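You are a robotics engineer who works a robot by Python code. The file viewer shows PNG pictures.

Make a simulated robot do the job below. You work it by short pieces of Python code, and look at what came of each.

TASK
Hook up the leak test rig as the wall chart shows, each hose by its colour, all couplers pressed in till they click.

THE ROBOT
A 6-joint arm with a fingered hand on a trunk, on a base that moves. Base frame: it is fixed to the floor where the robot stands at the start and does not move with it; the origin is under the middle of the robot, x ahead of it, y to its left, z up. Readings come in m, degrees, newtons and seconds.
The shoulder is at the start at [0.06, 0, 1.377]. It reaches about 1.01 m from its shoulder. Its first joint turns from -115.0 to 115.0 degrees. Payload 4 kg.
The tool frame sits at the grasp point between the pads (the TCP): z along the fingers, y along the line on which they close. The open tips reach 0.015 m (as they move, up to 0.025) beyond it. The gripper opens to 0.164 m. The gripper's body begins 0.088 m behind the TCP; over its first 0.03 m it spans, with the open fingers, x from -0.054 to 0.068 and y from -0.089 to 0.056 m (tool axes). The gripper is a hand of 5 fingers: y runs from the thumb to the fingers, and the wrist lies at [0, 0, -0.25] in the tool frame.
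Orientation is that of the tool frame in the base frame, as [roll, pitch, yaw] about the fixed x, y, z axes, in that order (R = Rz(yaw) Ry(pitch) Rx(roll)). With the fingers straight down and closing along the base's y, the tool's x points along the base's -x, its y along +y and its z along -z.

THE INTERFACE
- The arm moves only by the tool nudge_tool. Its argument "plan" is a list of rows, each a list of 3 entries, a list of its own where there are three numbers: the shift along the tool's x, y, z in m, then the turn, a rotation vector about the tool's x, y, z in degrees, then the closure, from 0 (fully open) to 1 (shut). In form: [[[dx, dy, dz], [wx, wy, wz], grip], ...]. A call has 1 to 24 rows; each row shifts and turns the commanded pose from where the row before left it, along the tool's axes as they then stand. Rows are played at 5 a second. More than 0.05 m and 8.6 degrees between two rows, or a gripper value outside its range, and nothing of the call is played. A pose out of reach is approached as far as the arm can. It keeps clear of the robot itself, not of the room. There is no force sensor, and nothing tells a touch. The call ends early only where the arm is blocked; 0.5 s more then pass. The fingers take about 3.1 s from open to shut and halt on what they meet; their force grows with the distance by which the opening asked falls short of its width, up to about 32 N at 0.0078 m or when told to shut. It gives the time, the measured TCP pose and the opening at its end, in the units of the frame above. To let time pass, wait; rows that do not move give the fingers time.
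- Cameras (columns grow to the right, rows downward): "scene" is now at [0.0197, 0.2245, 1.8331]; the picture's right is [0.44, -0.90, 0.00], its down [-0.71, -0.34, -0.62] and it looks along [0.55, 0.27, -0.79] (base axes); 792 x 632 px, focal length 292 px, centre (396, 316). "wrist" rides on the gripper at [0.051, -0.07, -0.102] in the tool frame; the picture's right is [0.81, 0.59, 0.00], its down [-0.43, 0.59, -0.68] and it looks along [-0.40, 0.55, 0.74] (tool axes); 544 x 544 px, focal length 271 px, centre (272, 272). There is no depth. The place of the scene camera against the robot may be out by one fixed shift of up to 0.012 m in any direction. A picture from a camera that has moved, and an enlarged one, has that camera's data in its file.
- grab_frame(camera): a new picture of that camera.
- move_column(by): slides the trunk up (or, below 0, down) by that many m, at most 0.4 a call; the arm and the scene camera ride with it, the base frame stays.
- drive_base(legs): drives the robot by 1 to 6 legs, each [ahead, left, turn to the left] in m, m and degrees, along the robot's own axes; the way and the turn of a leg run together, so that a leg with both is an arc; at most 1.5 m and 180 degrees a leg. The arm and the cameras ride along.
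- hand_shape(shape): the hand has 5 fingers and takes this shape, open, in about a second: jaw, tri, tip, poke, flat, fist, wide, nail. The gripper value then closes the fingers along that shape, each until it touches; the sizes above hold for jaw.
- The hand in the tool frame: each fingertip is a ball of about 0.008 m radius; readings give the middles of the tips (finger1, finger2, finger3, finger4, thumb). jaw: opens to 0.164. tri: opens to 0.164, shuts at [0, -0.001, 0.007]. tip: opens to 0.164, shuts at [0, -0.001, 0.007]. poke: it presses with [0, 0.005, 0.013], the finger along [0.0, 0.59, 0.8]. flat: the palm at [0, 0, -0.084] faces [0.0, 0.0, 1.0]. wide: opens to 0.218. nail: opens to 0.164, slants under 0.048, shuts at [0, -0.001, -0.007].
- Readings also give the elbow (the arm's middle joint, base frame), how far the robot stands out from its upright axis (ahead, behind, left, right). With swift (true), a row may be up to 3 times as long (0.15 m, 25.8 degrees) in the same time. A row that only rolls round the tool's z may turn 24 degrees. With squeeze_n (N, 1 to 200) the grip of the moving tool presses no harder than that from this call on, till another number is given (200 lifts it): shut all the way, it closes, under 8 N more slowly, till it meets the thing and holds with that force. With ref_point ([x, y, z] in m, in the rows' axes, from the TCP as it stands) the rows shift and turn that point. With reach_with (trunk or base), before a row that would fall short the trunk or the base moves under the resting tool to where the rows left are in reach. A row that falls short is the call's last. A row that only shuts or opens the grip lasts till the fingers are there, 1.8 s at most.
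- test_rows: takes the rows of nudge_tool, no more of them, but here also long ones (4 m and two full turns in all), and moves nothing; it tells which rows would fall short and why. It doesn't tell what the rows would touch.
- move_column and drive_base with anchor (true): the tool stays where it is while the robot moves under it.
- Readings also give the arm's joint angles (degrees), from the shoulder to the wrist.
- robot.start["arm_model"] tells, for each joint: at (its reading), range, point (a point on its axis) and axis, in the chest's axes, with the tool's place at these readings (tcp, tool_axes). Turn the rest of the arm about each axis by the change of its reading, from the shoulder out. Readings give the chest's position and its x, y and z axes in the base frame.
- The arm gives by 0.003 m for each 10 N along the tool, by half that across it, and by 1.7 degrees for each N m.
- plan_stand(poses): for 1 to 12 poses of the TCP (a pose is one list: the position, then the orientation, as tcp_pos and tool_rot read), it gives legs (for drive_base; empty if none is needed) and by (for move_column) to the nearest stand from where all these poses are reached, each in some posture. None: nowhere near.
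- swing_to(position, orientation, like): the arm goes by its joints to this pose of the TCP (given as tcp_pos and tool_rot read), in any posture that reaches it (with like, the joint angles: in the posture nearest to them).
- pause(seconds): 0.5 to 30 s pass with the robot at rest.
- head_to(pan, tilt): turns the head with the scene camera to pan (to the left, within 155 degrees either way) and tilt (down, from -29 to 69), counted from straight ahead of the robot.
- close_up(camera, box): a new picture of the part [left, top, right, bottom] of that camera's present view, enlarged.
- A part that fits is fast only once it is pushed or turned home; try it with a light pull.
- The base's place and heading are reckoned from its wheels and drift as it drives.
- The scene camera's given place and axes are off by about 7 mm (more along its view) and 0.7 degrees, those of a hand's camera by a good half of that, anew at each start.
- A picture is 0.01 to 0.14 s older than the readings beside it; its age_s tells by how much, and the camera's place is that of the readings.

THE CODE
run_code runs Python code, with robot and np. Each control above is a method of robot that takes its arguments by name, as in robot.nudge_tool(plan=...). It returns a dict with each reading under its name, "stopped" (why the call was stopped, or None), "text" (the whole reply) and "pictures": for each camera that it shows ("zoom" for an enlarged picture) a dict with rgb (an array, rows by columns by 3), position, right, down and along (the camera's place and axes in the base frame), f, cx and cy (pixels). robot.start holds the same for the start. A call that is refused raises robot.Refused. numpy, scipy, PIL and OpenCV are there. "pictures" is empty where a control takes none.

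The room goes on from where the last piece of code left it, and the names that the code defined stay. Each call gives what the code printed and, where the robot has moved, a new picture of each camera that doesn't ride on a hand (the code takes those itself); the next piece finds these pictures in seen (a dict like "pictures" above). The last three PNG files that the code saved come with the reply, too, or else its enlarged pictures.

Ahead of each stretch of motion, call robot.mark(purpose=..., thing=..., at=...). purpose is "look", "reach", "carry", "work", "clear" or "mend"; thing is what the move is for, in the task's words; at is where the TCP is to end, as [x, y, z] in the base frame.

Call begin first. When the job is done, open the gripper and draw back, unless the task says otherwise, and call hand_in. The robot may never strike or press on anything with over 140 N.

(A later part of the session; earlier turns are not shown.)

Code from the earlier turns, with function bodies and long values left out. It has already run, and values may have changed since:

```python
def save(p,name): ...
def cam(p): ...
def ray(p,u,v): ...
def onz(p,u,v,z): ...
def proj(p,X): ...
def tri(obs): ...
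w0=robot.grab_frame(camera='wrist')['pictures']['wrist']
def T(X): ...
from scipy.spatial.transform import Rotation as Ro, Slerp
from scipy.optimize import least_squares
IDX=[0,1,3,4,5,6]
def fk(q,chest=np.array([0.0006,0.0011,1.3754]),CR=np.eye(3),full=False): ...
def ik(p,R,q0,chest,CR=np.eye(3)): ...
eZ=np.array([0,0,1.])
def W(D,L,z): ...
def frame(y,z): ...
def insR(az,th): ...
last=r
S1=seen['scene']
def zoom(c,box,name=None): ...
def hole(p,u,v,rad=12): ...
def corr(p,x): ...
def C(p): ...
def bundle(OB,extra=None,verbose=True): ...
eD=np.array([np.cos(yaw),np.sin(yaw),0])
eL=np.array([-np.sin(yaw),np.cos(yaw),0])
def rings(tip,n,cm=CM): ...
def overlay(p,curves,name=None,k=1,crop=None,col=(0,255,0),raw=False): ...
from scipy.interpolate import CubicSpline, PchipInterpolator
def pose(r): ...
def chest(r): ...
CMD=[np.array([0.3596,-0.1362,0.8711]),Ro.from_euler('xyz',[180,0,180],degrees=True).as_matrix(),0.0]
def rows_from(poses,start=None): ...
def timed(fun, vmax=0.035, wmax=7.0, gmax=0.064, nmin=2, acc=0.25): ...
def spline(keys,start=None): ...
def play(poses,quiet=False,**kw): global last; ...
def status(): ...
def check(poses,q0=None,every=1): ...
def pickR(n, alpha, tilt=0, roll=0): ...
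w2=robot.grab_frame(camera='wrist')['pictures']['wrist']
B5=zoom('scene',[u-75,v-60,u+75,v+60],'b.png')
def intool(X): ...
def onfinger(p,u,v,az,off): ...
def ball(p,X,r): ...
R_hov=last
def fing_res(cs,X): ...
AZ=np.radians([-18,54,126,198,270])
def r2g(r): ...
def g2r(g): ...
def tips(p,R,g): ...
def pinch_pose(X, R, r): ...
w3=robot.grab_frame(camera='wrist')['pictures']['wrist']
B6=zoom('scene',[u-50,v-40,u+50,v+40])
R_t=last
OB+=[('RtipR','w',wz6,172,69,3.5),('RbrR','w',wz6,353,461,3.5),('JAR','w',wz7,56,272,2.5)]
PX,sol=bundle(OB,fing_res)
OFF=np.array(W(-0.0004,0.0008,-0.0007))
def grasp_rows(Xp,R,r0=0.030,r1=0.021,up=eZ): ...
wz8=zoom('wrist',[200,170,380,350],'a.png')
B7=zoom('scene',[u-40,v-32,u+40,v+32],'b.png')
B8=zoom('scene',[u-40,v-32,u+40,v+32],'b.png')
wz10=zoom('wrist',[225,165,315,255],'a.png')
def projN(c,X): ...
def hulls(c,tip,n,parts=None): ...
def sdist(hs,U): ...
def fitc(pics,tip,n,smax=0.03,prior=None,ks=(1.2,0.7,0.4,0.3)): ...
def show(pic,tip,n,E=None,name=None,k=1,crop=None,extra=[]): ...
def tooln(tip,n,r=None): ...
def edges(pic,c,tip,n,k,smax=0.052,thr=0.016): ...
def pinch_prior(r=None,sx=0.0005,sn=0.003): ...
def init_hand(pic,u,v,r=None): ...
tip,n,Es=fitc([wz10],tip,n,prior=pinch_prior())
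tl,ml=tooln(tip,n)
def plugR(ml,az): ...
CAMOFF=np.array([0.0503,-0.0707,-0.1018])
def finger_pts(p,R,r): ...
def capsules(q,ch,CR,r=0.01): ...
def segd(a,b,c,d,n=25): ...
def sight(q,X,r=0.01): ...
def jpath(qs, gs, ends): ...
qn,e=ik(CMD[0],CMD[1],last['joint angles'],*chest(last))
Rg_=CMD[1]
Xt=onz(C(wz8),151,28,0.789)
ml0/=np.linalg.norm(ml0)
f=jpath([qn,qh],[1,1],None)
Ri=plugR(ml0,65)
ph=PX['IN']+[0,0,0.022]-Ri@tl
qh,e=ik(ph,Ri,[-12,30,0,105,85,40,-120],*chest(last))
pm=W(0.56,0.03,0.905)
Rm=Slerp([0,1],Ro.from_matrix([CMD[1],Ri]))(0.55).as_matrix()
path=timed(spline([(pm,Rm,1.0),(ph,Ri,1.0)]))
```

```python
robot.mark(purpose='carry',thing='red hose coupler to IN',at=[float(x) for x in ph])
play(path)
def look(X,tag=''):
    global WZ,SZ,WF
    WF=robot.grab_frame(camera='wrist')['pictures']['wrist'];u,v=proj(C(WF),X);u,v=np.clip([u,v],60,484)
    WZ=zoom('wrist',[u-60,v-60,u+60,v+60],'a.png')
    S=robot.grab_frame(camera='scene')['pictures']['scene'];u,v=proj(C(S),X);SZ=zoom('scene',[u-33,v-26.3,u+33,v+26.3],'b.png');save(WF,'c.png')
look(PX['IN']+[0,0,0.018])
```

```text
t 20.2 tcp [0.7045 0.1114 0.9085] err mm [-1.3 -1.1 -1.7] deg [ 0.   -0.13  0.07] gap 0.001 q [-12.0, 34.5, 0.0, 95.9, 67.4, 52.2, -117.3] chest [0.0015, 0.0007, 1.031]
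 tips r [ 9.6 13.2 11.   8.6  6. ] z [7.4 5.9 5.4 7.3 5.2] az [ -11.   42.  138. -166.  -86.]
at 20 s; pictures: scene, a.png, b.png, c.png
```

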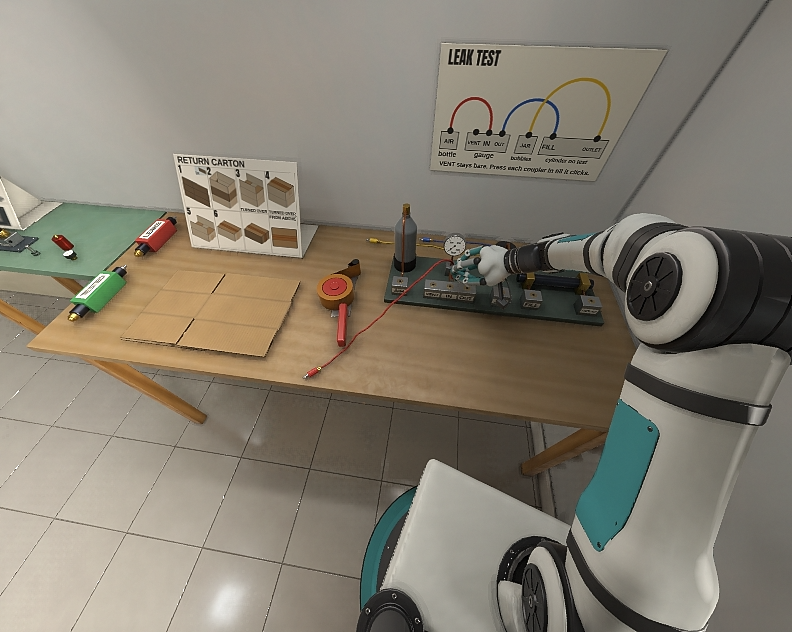

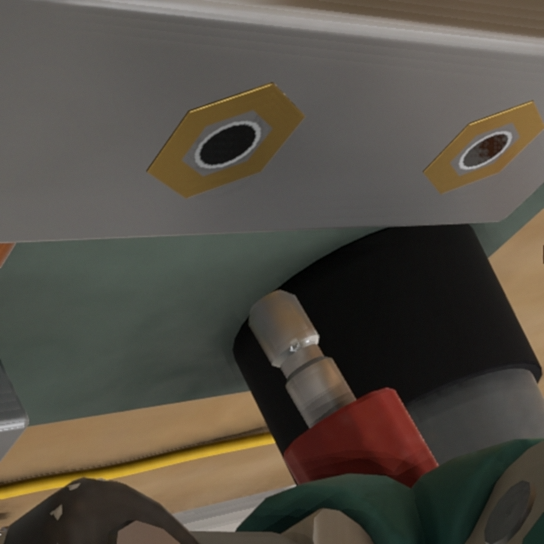

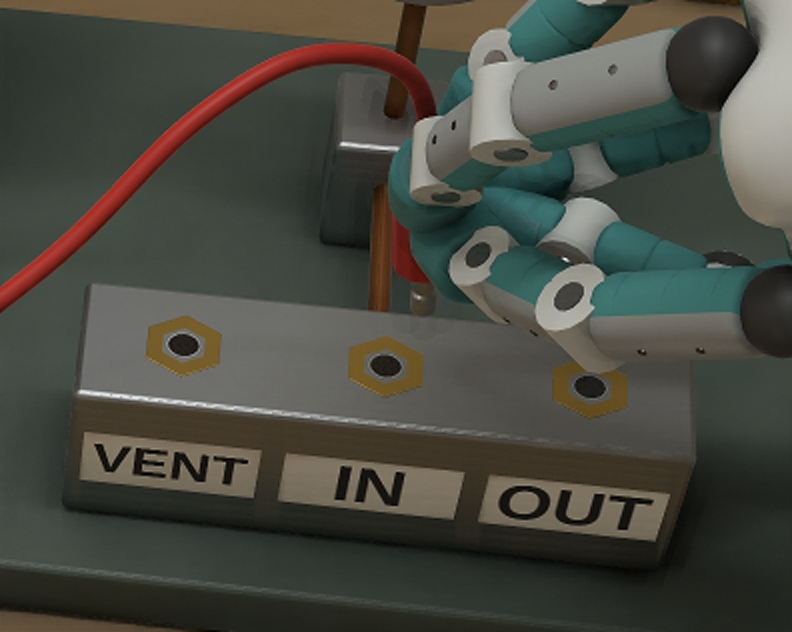

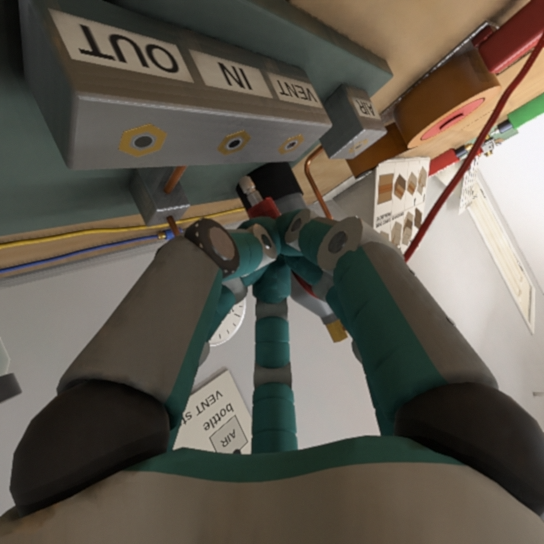

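```python
WZo=zoom('wrist',[100,100,190,190]);u,v=proj(C(WZo),PX['OUT']);hO=hole(WZo,u,v,45);print(u,v,hO)
hI=hole(WZ,227,144,40);print(hI,hole(SZ,385,365,22),hole(SZ,184,345,22),hole(SZ,590,386,22))
OB+=[('IN','w',WZ,*hI,1.0),('VENT','w',WZ,487,150.5,1.5),('OUT','w',WZo,*hO,1.5),('IN','s',SZ,*hole(SZ,385,365,22),.7),('VENT','s',SZ,*hole(SZ,184,345,22),.7),('OUT','s',SZ,*hole(SZ,590,386,22),.7)]
PX,sol=bundle(OB,fing_res);print(np.round(sol.fun[2*len(OB)-12:2*len(OB)].reshape(-1,2),1).tolist())
Hh,e=tri([(C(WZ),*hI),(C(SZ),*hole(SZ,385,365,22))]);print('hole',T(Hh),e)
X,e=tri([(C(WZ),271,303),(C(SZ),423,309)]);print('tip',T(X),e,'offset mm',T(X-Hh)*1000)
def tpose(pic):
    # TCP pose from the hand camera's own pose (less noisy than the reading)
    Rc=np.c_[pic['right'],pic['down'],pic['along']];U,_,Vt=np.linalg.svd(Rc@RCT.T);R=U@Vt;return np.array(pic['position'])-R@CAMOFF,R
RCT=Ro.from_matrix([pose(r_)[1].T@np.c_[w_['right'],w_['down'],w_['along']] for r_,w_ in [(robot.start,w0),(R_hov,w2),(R_t,w3),(last,WZ)]]).mean().as_matrix()
p,R=tpose(WZ);print(T(p-CMD[0])*1000)
tip,n,Es=fitc([WZ,SZ],X,-eZ,prior=pinch_prior(sx=0.002,sn=0.006),smax=0.035,ks=(0.8,0.5,0.3));print(T(tip),T(n),'offset',T(tip-Hh)*1000);tooln(tip,n)
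show(WZ,tip,n,Es[0],'a.png',3,(200,260,480,500));show(SZ,tip,n,Es[1],'b.png',3,(320,80,520,400))
```

```text
222.7724447331184 244.62830757118684 (np.float64(243.52197713616124), np.float64(257.1834423946644))
(np.float64(227.84864946250144), np.float64(144.7690238689367)) (np.float64(385.9206015146724), np.float64(366.0131367507633)) (np.float64(183.70305430112964), np.float64(345.0966748308174)) (np.float64(589.9722848018221), np.float64(386.90599443798015))
cost 46.2 n 118
s [-0.72  0.31  0.71] [10.2 -3.8 12.2] sd [0.05 0.05 0.06] [0.8 0.9 0.9]
w [-0.13  0.18 -0.08] [-0.4  0.2  2.6] sd [0.03 0.03 0.06] [0.2 0.3 0.3]
AIR [0.7102 0.2789 0.8421] [0.6 0.8 0.4]
BtipR [ 0.9838 -0.3459  0.7897] [1.9 1.1 0.7]
FILL [ 0.7096 -0.1117  0.8421] [0.8 0.6 0.4]
IN [0.7096 0.129  0.8423] [0.5 0.7 0.4]
JAR [ 0.7096 -0.0216  0.842 ] [0.7 0.5 0.4]
OUT [0.7101 0.0781 0.842 ] [0.6 0.5 0.4]
OUTLET [ 0.7093 -0.272   0.8421] [0.9 0.5 0.4]
RbrL [0.4126 0.446  0.7898] [0.8 0.8 0.7]
RbrR [ 0.412  -0.042   0.7901] [0.4 0.3 0.5]
RtipL [0.4124 0.4981 0.7898] [0.9 0.8 0.7]
RtipR [ 0.4126 -0.0937  0.7895] [0.4 0.3 0.4]
VENT [0.7098 0.1789 0.8423] [0.5 0.7 0.4]
YtipR [ 0.9381 -0.1522  0.7898] [1.4 0.9 0.7]
[[-0.7, -0.1], [-1.0, -0.5], [0.7, 0.1], [-0.6, 0.3], [-0.3, 0.2], [0.8, 0.1]]
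hole [0.7094 0.1287 0.8426] [array([-0.2,  1.1]), array([-0.1,  0.5])]
tip [0.709  0.1229 0.8638] [array([-0.7,  2.8]), array([-0.5,  1.2])] offset mm [-0.4 -5.8 21.2]
[-0.9  0.2 -0.6]
[0.7089 0.1235 0.8639] [ 0.0016  0.0307 -0.9995] offset [-0.5 -5.3 21.3]
tip in tool mm [  2.  -26.5  38. ] axis [ 0.035 -0.758  0.651] theta 49.4 side 2.0 ferrule pt [ 0.3 10.6  6.1]
at 20 s; pictures: a.png, b.png
```

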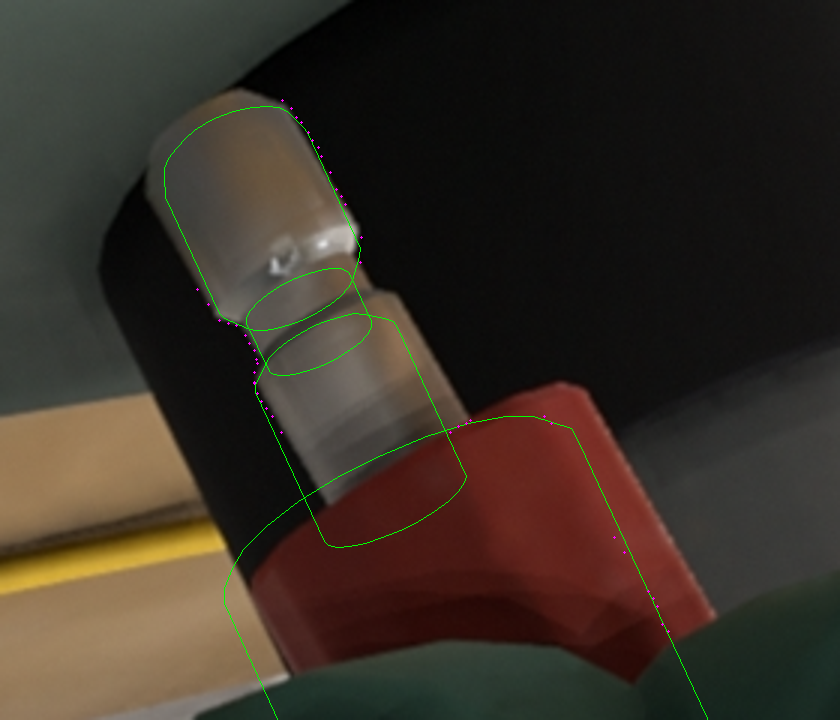

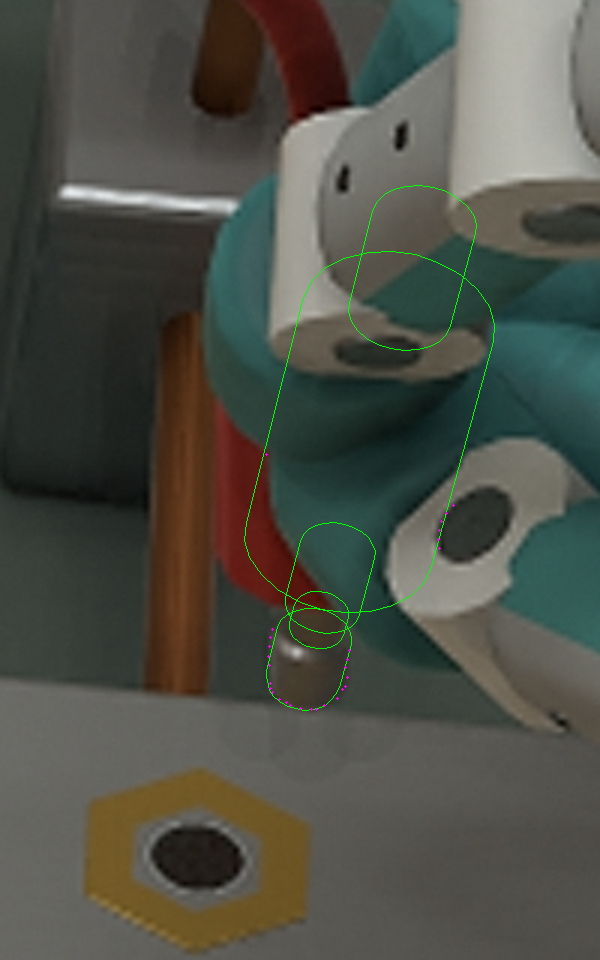

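```python
def fitpts(pics,Es,tip,n,prior=None):
    cs=[C(p) for p in pics];n=n/np.linalg.norm(n)
    sc=[c['f']/((tip-c['position'])@c['along'])/1000 for c in cs]
    a=np.cross(n,[0.1,0.7,0.7]);a/=np.linalg.norm(a);b=np.cross(n,a)
    def un(x): m=n+a*x[3]/40+b*x[4]/40;return tip+x[:3]/1000,m/np.linalg.norm(m)
    def f(x):
        t,m=un(x);r=[sdist(hulls(c,t,m),np.array(E,float))/s/0.15 for c,E,s in zip(cs,Es,sc)]
        return np.r_[np.concatenate(r),x*0.05,prior(t,m) if prior else []]
    s=least_squares(f,np.zeros(5),loss='soft_l1');print('rms mm',round(np.sqrt(np.mean(s.fun[:sum(map(len,Es))]**2))*0.15,2));return un(s.x)
Ew=np.array([(592,400),(650,500),(712,612),(252,590),(290,670),(275,545),(330,503),(470,420),(520,396),(560,383),(147,190),(180,255),(215,315),(258,395),(325,498),(310,135),(355,225),(400,297),(465,415),(160,140),(200,105),(240,90)])/3+[200,260]
Es_=np.array([(216,420),(216,480),(216,540),(228,580),(250,596),(280,604),(269,650),(270,680),(351,650),(347,688),(305,709)])/3+[320,80]
tip,n=fitpts([WZ,SZ],[Ew,Es_],tip,n);print(T(tip),T(n),'offset',T(tip-Hh)*1000);tooln(tip,n)
show(WZ,tip,n,Ew,'a.png',3,(200,260,480,500));show(SZ,tip,n,Es_,'b.png',3,(320,80,520,400))
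```

```text
rms mm 0.24
[0.7092 0.1227 0.8631] [-0.0129 -0.1377 -0.9904] offset [-0.2 -6.  20.5]
tip in tool mm [  1.5 -27.5  38.1] axis [-0.02  -0.853  0.522] theta 58.5 side -1.2 ferrule pt [ 2.5 14.2 12.5]
at 20 s; pictures: a.png, b.png
```

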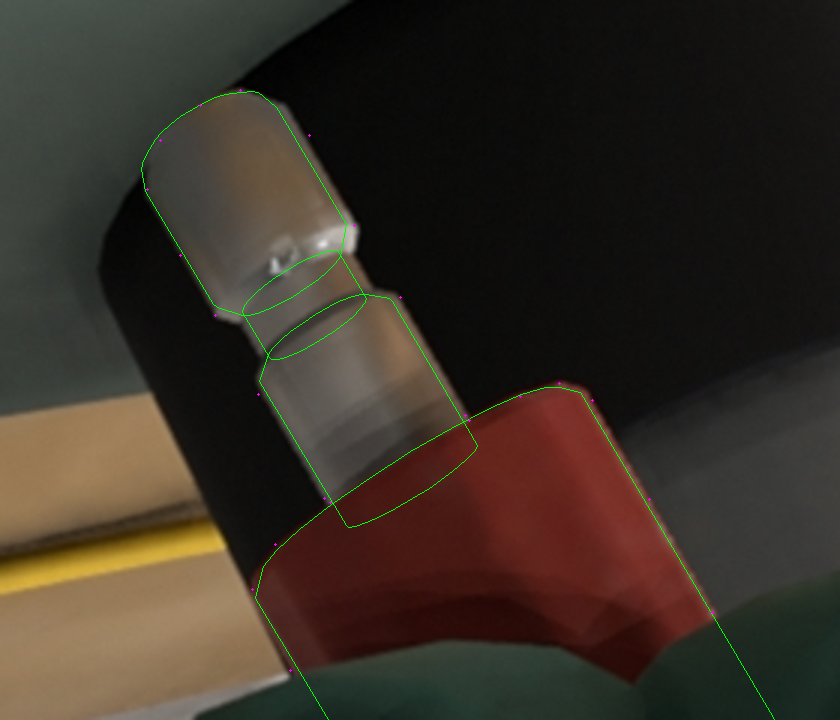

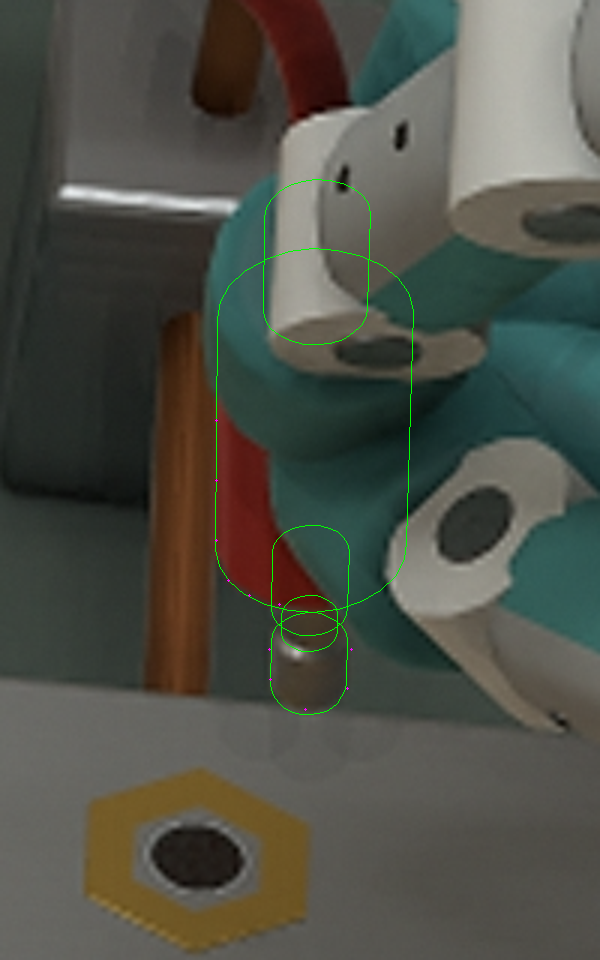

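```python
def rot_about(p,R,c,rv): Q=Ro.from_rotvec(rv).as_matrix(); return c+Q@(p-c),Q@R
def align_rv(n,frac=1.0): ax=np.cross(n,-eZ);return ax/np.linalg.norm(ax)*np.arcsin(np.linalg.norm(ax))*frac
pW,RW=tpose(WZ);tl=RW.T@(tip-pW);ml=RW.T@n;OFF=pW-CMD[0]
p1,R1=rot_about(CMD[0],CMD[1],tip-OFF,align_rv(n,0.5));p1=p1+(Hh+[0,0,0.003]-tip)
robot.mark(purpose='work',thing='red hose coupler into IN',at=[float(x) for x in p1-[0,0,0.02]])
play(timed(spline([(p1,R1,1.0)]),vmax=0.008))
look(Hh+[0,0,0.010])
```

```text
t 21.7 tcp [0.7041 0.1161 0.8904] err mm [-1.6  0.8 -1.5] deg [0.17 0.07 0.09] gap 0.001 q [-11.3, 37.4, 0.0, 96.2, 72.7, 54.2, -122.0] chest [0.0016, 0.0007, 1.031]
 tips r [ 9.6 13.2 11.   8.6  6. ] z [7.4 5.9 5.4 7.3 5.2] az [ -11.   42.  138. -166.  -86.]
at 22 s; pictures: scene, a.png, b.png, c.png
```

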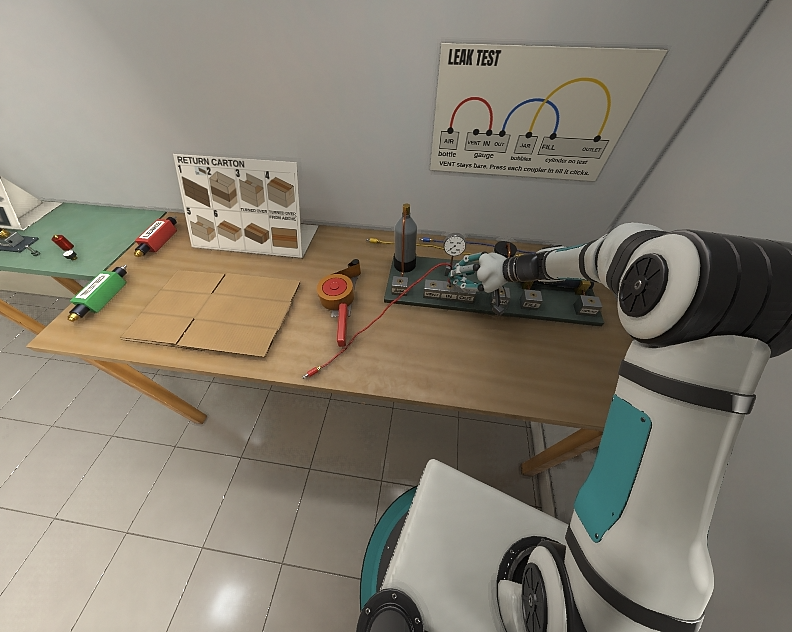

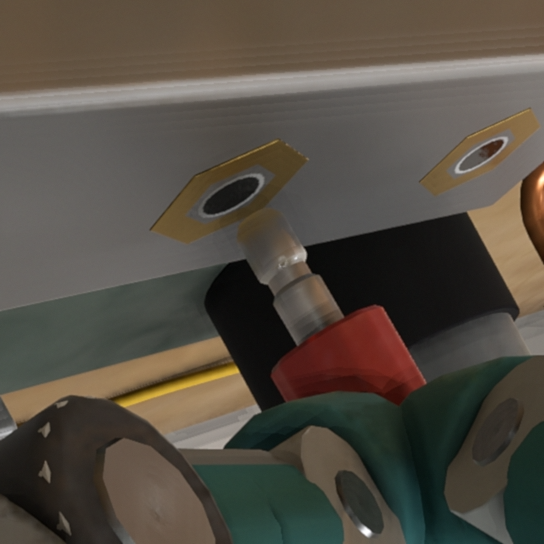

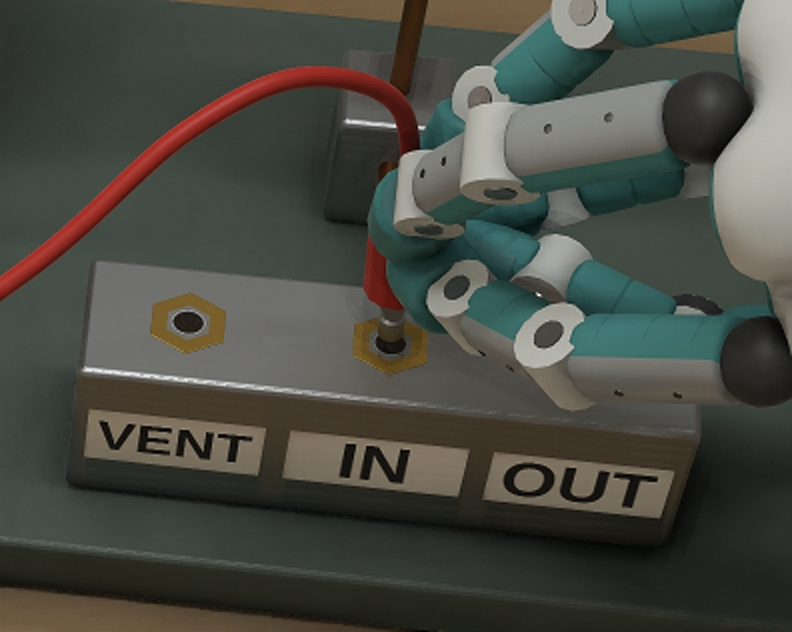

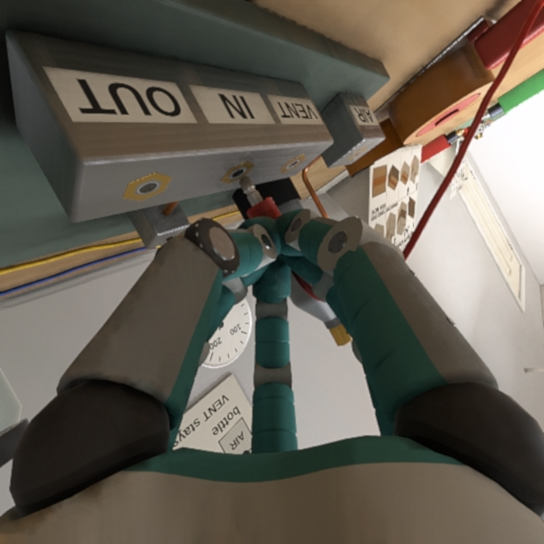

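```python
pW,RW=tpose(WZ);tip=pW+RW@tl;n=RW@ml
Hh2,e=tri([(C(WZ),231,195),(C(SZ),390.5,344)]);print('hole',T(Hh2),e,'tip',T(tip),T(n),'offset',T(tip-Hh2)*1000,'OFF',T(pW-CMD[0])*1000)
def circ(X,r): return [X+r*(np.cos(t)*eD+np.sin(t)*eL) for t in np.linspace(0,2*np.pi,33)]
show(WZ,tip,n,None,'a.png',3,(150,130,450,420),extra=[circ(Hh2,0.004),[Hh2,Hh2+[0,0,0.02]]]);show(SZ,tip,n,None,'b.png',4,(320,220,470,390),extra=[circ(Hh2,0.004),[Hh2,Hh2+[0,0,0.02]]])
```

```text
hole [0.7093 0.1287 0.8426] [array([-0.1,  0.5]), array([-0.1,  0.2])] tip [0.7077 0.1285 0.8466] [-0.01   -0.0713 -0.9974] offset [-1.6 -0.2  4.1] OFF [-2.4  0.1  0.4]
at 22 s; pictures: a.png, b.png
```

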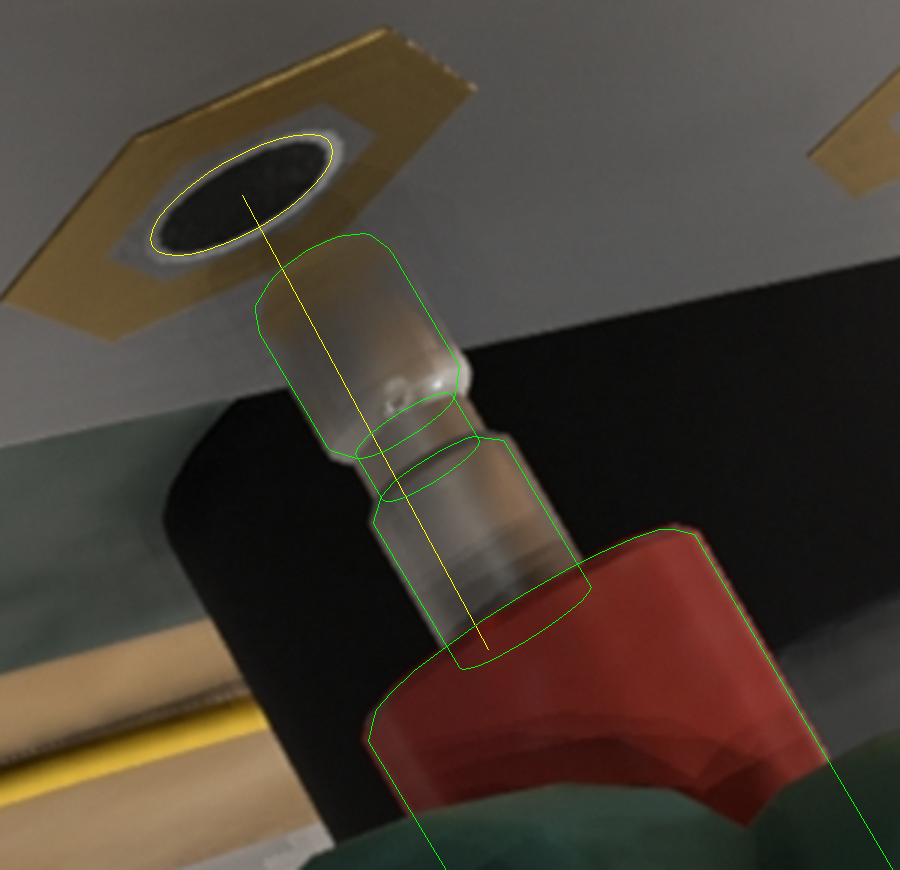

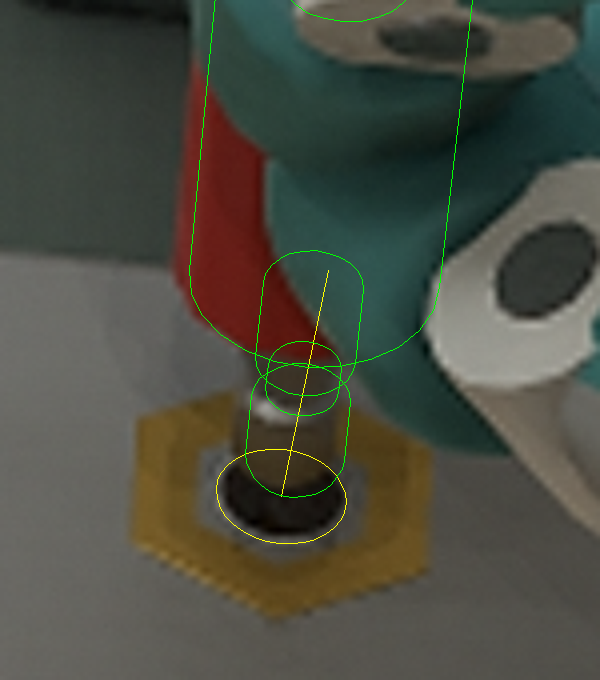

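```python
c=W(0.0014,-0.0006,0)
p0=CMD[0].copy()
play([(p0+c*0.7+[0,0,-0.0005],CMD[1],1.0),(p0+c+[0,0,-0.002],CMD[1],1.0),(p0+c+[0,0,-0.0045],CMD[1],1.0),(p0+c+[0,0,-0.0075],CMD[1],1.0),(p0+c+[0,0,-0.010],CMD[1],1.0),(p0+c+[0,0,-0.011],CMD[1],1.0)])
look(Hh+[0,0,0.010]);pW,RW=tpose(WZ);tip=pW+RW@tl;n=RW@ml;print('tip if unmoved',T(tip-Hh2)*1000,'OFF',T(pW-CMD[0])*1000)
show(WZ,tip,n,None,'a.png',2,(100,100,500,450),extra=[circ(Hh2,0.0035),[Hh2,Hh2+[0,0,0.02]]])
```

```text
t 23.2 tcp [0.707  0.1134 0.8818] err mm [-0.1 -1.3  0.9] deg [-0.03 -0.02  0.14] gap 0.001 q [-11.1, 38.7, 0.0, 95.6, 73.3, 54.2, -123.1] chest [0.0012, 0.0005, 1.0311]
 tips r [ 9.6 13.2 11.   8.6  6. ] z [6.2 5.9 5.4 7.3 5.2] az [  -4.   42.  138. -166.  -86.]
tip if unmoved [ 0.6 -1.1 -6.6] OFF [-1.6 -0.2  0.7]
at 23 s; pictures: scene, b.png, c.png, a.png
```

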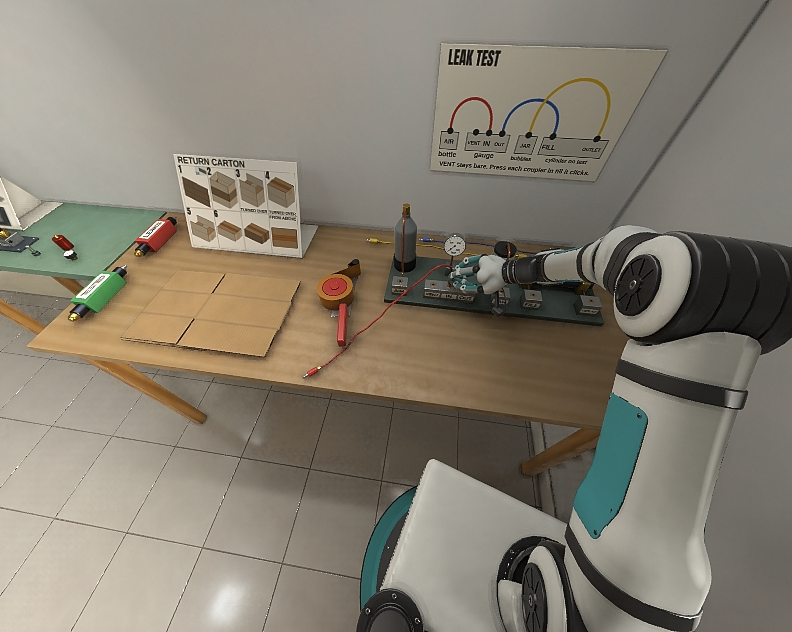

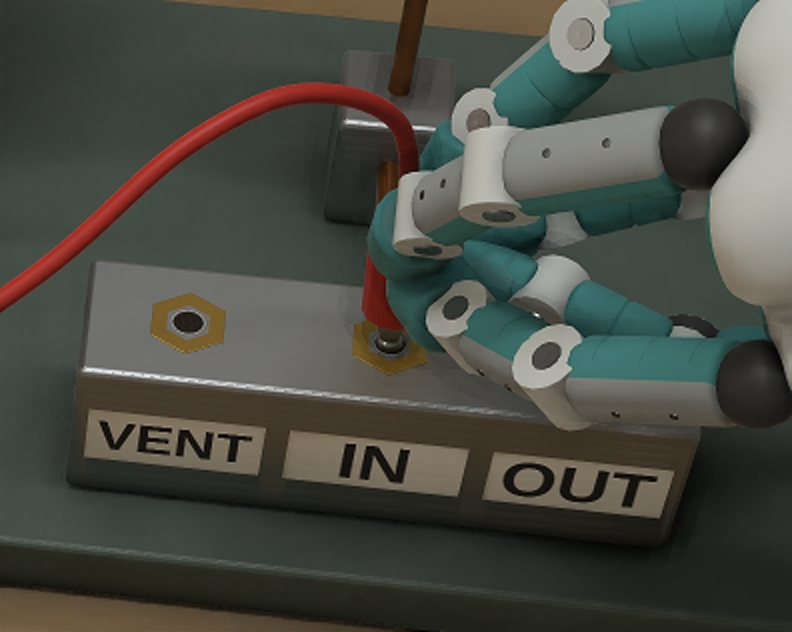

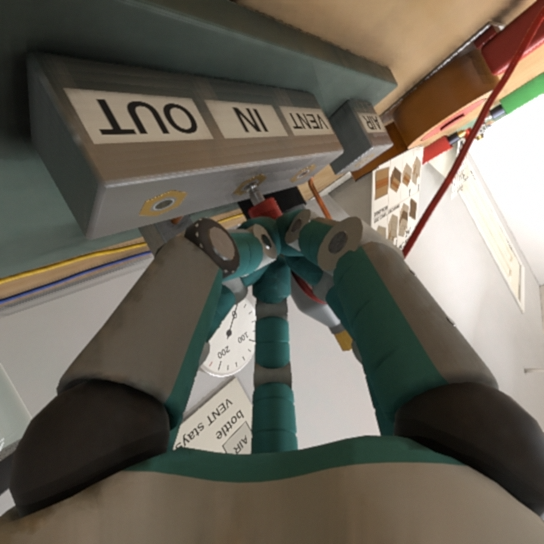

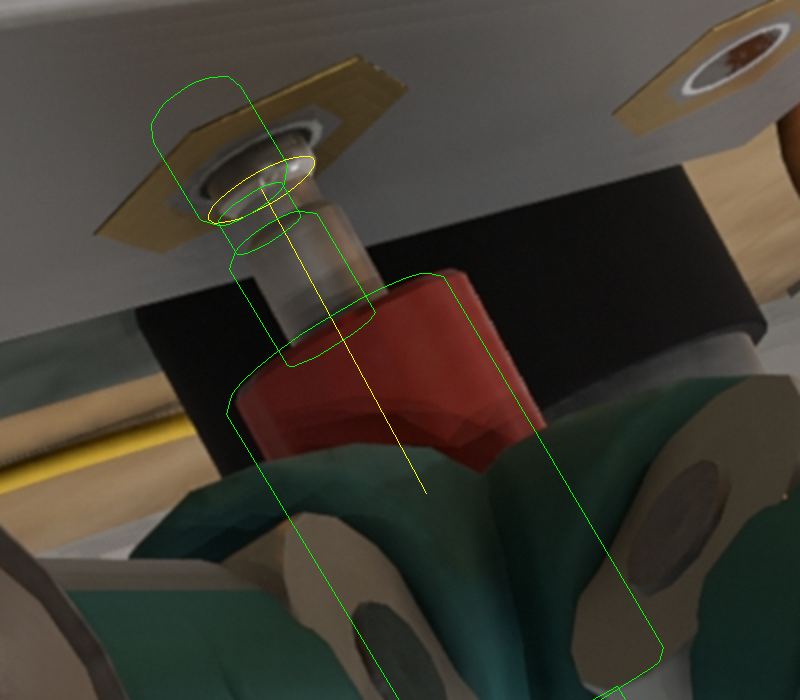

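```python
Fl=tl-ml*0.049
OFF=W(-0.0012,-0.0002,0.0008)
Fw=CMD[0]+OFF+CMD[1]@Fl;print('F rel hole',T(Fw-Hh2)*1000,'hand theta',np.degrees(np.arccos(-CMD[1][2,2])))
ax=np.cross(CMD[1][:,2],-eZ);ax/=np.linalg.norm(ax)
Rn=Ro.from_rotvec(ax*np.radians(6.5)).as_matrix()@CMD[1]
def atF(X,R): return X-R@Fl-OFF
tgt=Hh2+W(0,-0.0005,0)
seq=[]
for a,h in [(0.25,0.0435),(0.65,0.0425),(1,0.041),(1,0.0385),(1,0.036),(1,0.0335),(1,0.0315),(1,0.030),(1,0.030)]:
    R=Slerp([0,1],Ro.from_matrix([CMD[1],Rn]))(a).as_matrix();X=Fw+(tgt-Fw)*a;X[2]=Hh2[2]+h;seq.append((atF(X,R),R,1.0))
play(seq);look(Hh+[0,0,0.010])
```

```text
F rel hole [ 1.5  2.4 42.4] hand theta 54.768891376549924
t 25.1 tcp [0.7053 0.1091 0.8789] err mm [-0.3 -2.5  8.4] deg [-0.93  0.   -0.14] gap 0.002 q [-12.1, 37.9, 0.0, 94.6, 66.4, 51.3, -117.1] chest [-0.0008, -0.0007, 1.0313]
 tips r [ 9.2 14.  11.9 10.3  6. ] z [6.5 6.4 6.5 7.  5.2] az [   3.   61.  117. -175.  -86.]
at 25 s; pictures: scene, a.png, b.png, c.png
```

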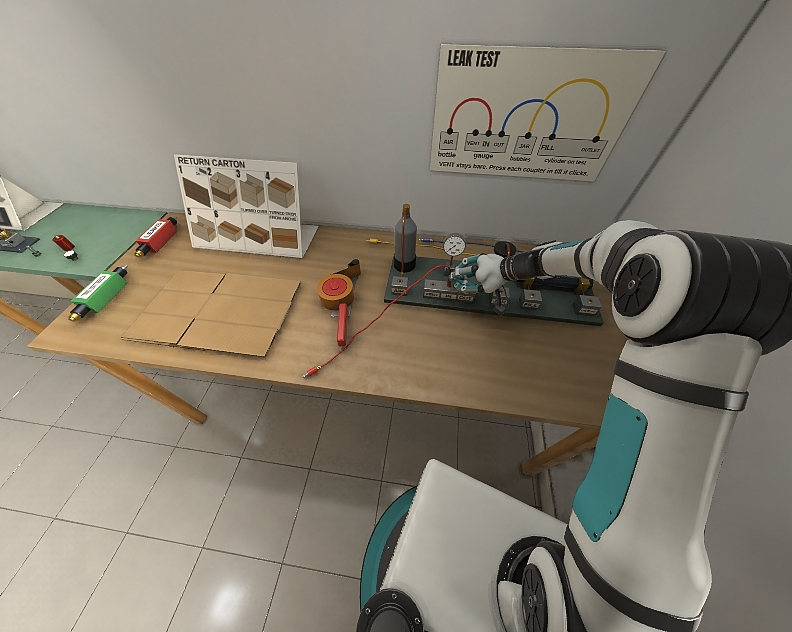

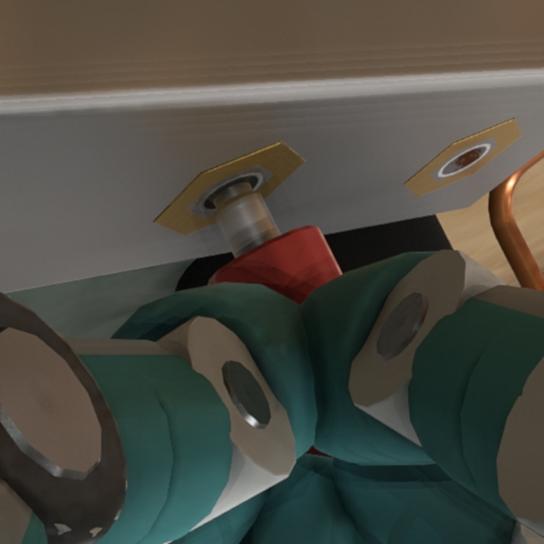

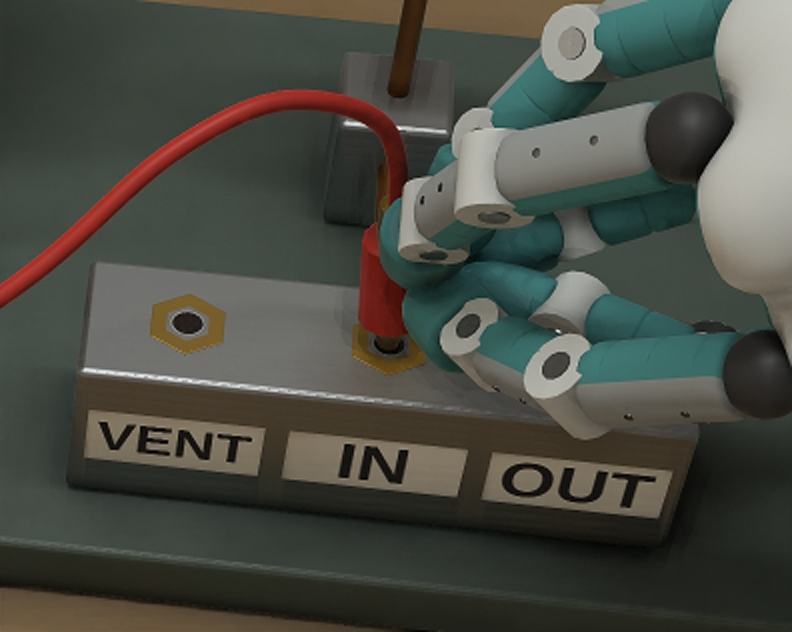

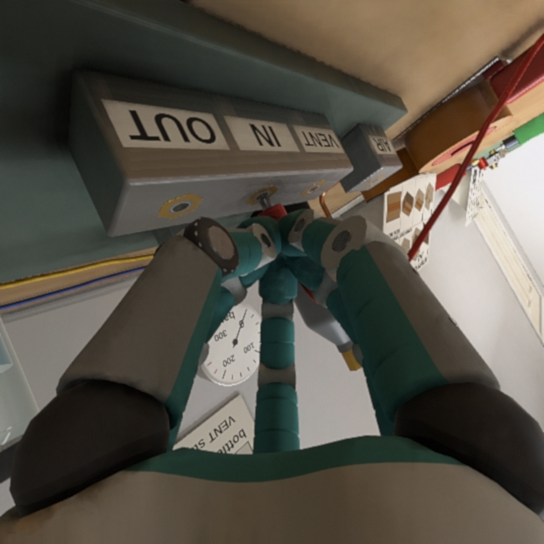

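```python
Hh=Hh2.copy()
def hdir(az): return np.cos(np.radians(az))*eD+np.sin(np.radians(az))*eL
def handR(az,th,lean_az=None):
    # tool +y toward azimuth az; fingers tipped by th from straight down toward lean_az
    R=frame(hdir(az),-eZ);h=hdir(az if lean_az is None else lean_az)
    return Ro.from_rotvec(np.cross(-eZ,h)*np.radians(th)).as_matrix()@R
def clear_to(poses,obst):
    out=[]
    for p,R,g in poses:
        F=finger_pts(p,R,g2r(g));row=[]
        for a,b,rr in obst: row.append(min(segd(f[i],f[i+1],a,b,8)-rr-0.009 for f in F for i in range(3)))
        row.append(min(f[i][2] for f in F for i in range(3))-0.010-Hh[2]);out.append(row)
    return np.round(np.array(out)*1000).astype(int)
nn=W(0,np.sin(np.radians(6)),np.cos(np.radians(6)));s0=Hh+nn*0.0085
obst=[(s0+nn*0.005,s0+nn*0.021,0.0075),(s0+nn*0.026,s0+nn*0.036,0.004),(s0+nn*0.036,s0+nn*0.055+eL*0.005,0.0025),(s0+nn*0.062+eL*0.015,s0+nn*0.055+eL*0.06-eD*0.015,0.0025),(W(0.805,0.129,0.915),W(0.812,0.129,0.912),0.03)]
pa=np.array(last['tcp_pos'])-OFF
k1=(pa+[0,0,0.004]-hdir(65)*0.002,CMD[1],1.0)
Rv=handR(85,4,10);cv=s0+nn*0.033
k2R=handR(72,32);k2=(cv+[0,0,0.008]-hdir(70)*0.012-k2R@np.array([0,0,0.007])-OFF,k2R,r2g(0.029))
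k3=(cv+[0,0,0.001]-Rv@np.array([0,0,0.007])-OFF,Rv,r2g(0.026))
path=[((CMD[0]+k1[0])/2,CMD[1],1.0),k1]+timed(spline([k2,k3],start=k1),vmax=0.01,gmax=0.05)
print(clear_to([(p+OFF,R,g) for p,R,g in path],obst));check(path,every=3);print(robot.test_rows(plan=rows_from(path))['text'])
```

```text
[[-2  1  3 22 42  8]
 [ 2  3  5 22 43 14]
 [ 2  2  4 21 42 15]
 [ 3  1  2 19 41 15]
 [ 5 -1  0 15 39 17]
 [ 9  1  0 12 36 19]
 [14  5  0  9 34 21]
 [18 10  2  7 31 22]
 [19 12  4  5 29 24]
 [18 12  6  5 29 27]
 [17 12  8  5 28 29]
 [16 12 10  5 23 31]
 [14 12 12  6 18 32]
 [12 13 13  6 15 31]
 [11 13 13  6 14 30]]
0 [0.7056 0.1095 0.8763] [ -13.   38.   94.   65.   51. -116.] 0.0 1.0
3 [0.7055 0.1087 0.8844] [ -13.   37.   93.   62.   51. -112.] 0.0 0.96
6 [0.7048 0.1135 0.8927] [ -15.   37.   89.   50.   51. -103.] 0.0 0.82
9 [0.7064 0.1222 0.8969] [-21.  38.  81.  28.  55. -87.] 0.0 0.74
12 [0.7092 0.131  0.8934] [-28.  41.  73.   5.  61. -74.] 0.0 0.77
14 [0.71   0.1332 0.891 ] [-30.  43.  71.  -0.  63. -72.] 0.0 0.78
every row is in reach
fingertips at the last pose, as now bent (base frame): [[0.631, 0.33, 0.883], [0.631, 0.343, 0.884], [0.643, 0.344, 0.885], [0.651, 0.334, 0.884], [0.642, 0.327, 0.885]]
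at 25 s; pictures: scene
```

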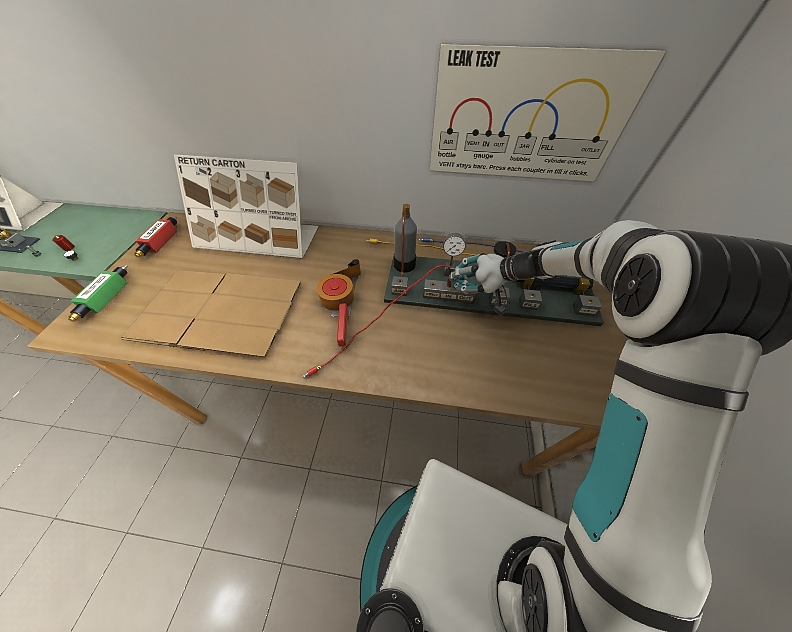

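```python
k1b=(pa+[0,0,0.008]-hdir(65)*0.005,handR(67,44),r2g(0.022))
k3=(k3[0],Rv,r2g(0.023))
path=[((CMD[0]+k1[0])/2,CMD[1],1.0),k1]+timed(spline([k1b,k2,k3],start=k1),vmax=0.01,gmax=0.05)
print(clear_to([(p+OFF,R,g) for p,R,g in path],obst).min(0))
robot.mark(purpose='mend',thing='red hose coupler in IN: grip it from above',at=[float(x) for x in k3[0]])
play(path);look(Hh+[0,0,0.025])
```

```text
[-2  1  2  4 14  8]
t 28.6 tcp [0.709  0.1329 0.8897] err mm [-1.1 -0.3 -1.3] deg [0.15 0.26 0.2 ] gap 0.0308 q [-29.8, 41.7, 0.0, 72.2, -0.2, 62.2, -71.7] chest [0.0021, 0.0033, 1.0308]
 tips r [21.8 21.5 22.2 21.1 21.5] z [5.8 5.6 5.3 4.8 6.3] az [ -19.   55.  125. -164.  -91.]
at 29 s; pictures: scene, a.png, b.png, c.png
```

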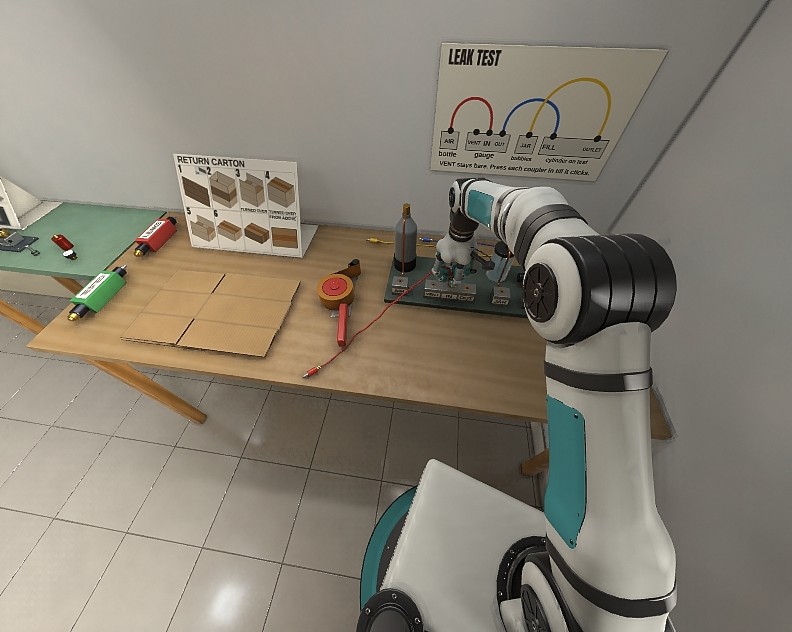

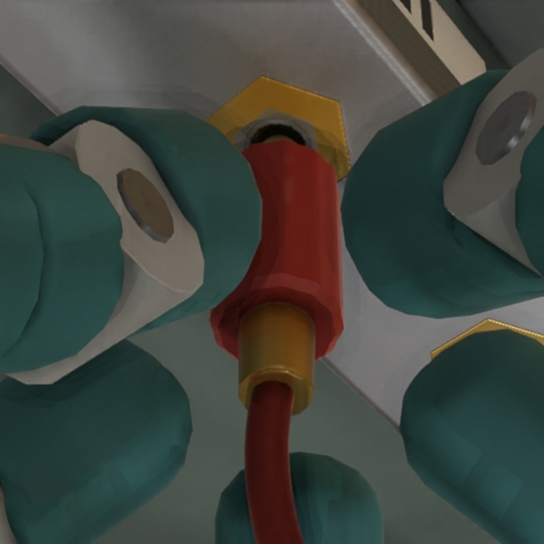

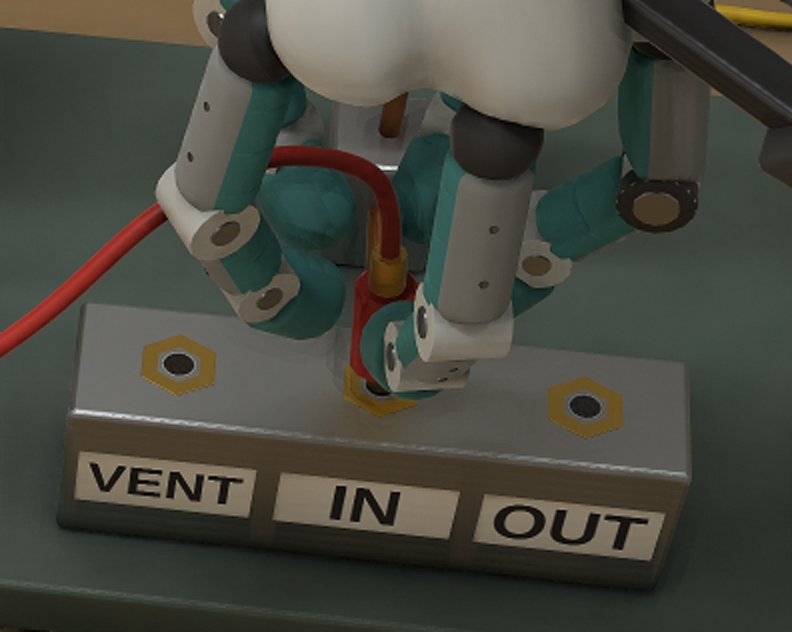

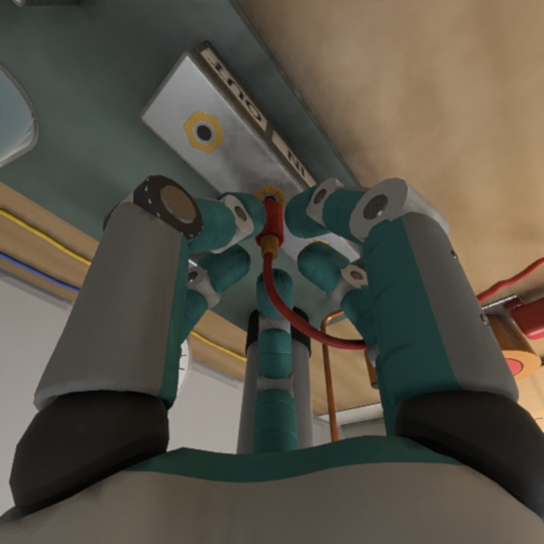

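```python
X,e=tri([(C(WZ),276,391),(C(SZ),390,254)]);print('ferrule top rel hole',T(X-Hh)*1000,e)
pW,RW=tpose(WZ);print('in tool',np.round(RW.T@(X-pW)*1000,1),'OFF',T(pW-CMD[0])*1000,'tips centre rel hole',T(pW+RW@[0,0,0.007]-Hh)*1000)
print('hole px',proj(C(WZ),Hh))
```

```text
ferrule top rel hole [ 2.   3.9 42.3] [array([-2.1,  6.4]), array([0.7, 3.1])]
in tool [-2.7 -0.1  5.3] OFF [-1.8 -0.3 -1. ] tips centre rel hole [-0.6  4.3 40.4]
hole px [281.96172884 158.11335579]
at 29 s; pictures: none, as the robot has not moved
```

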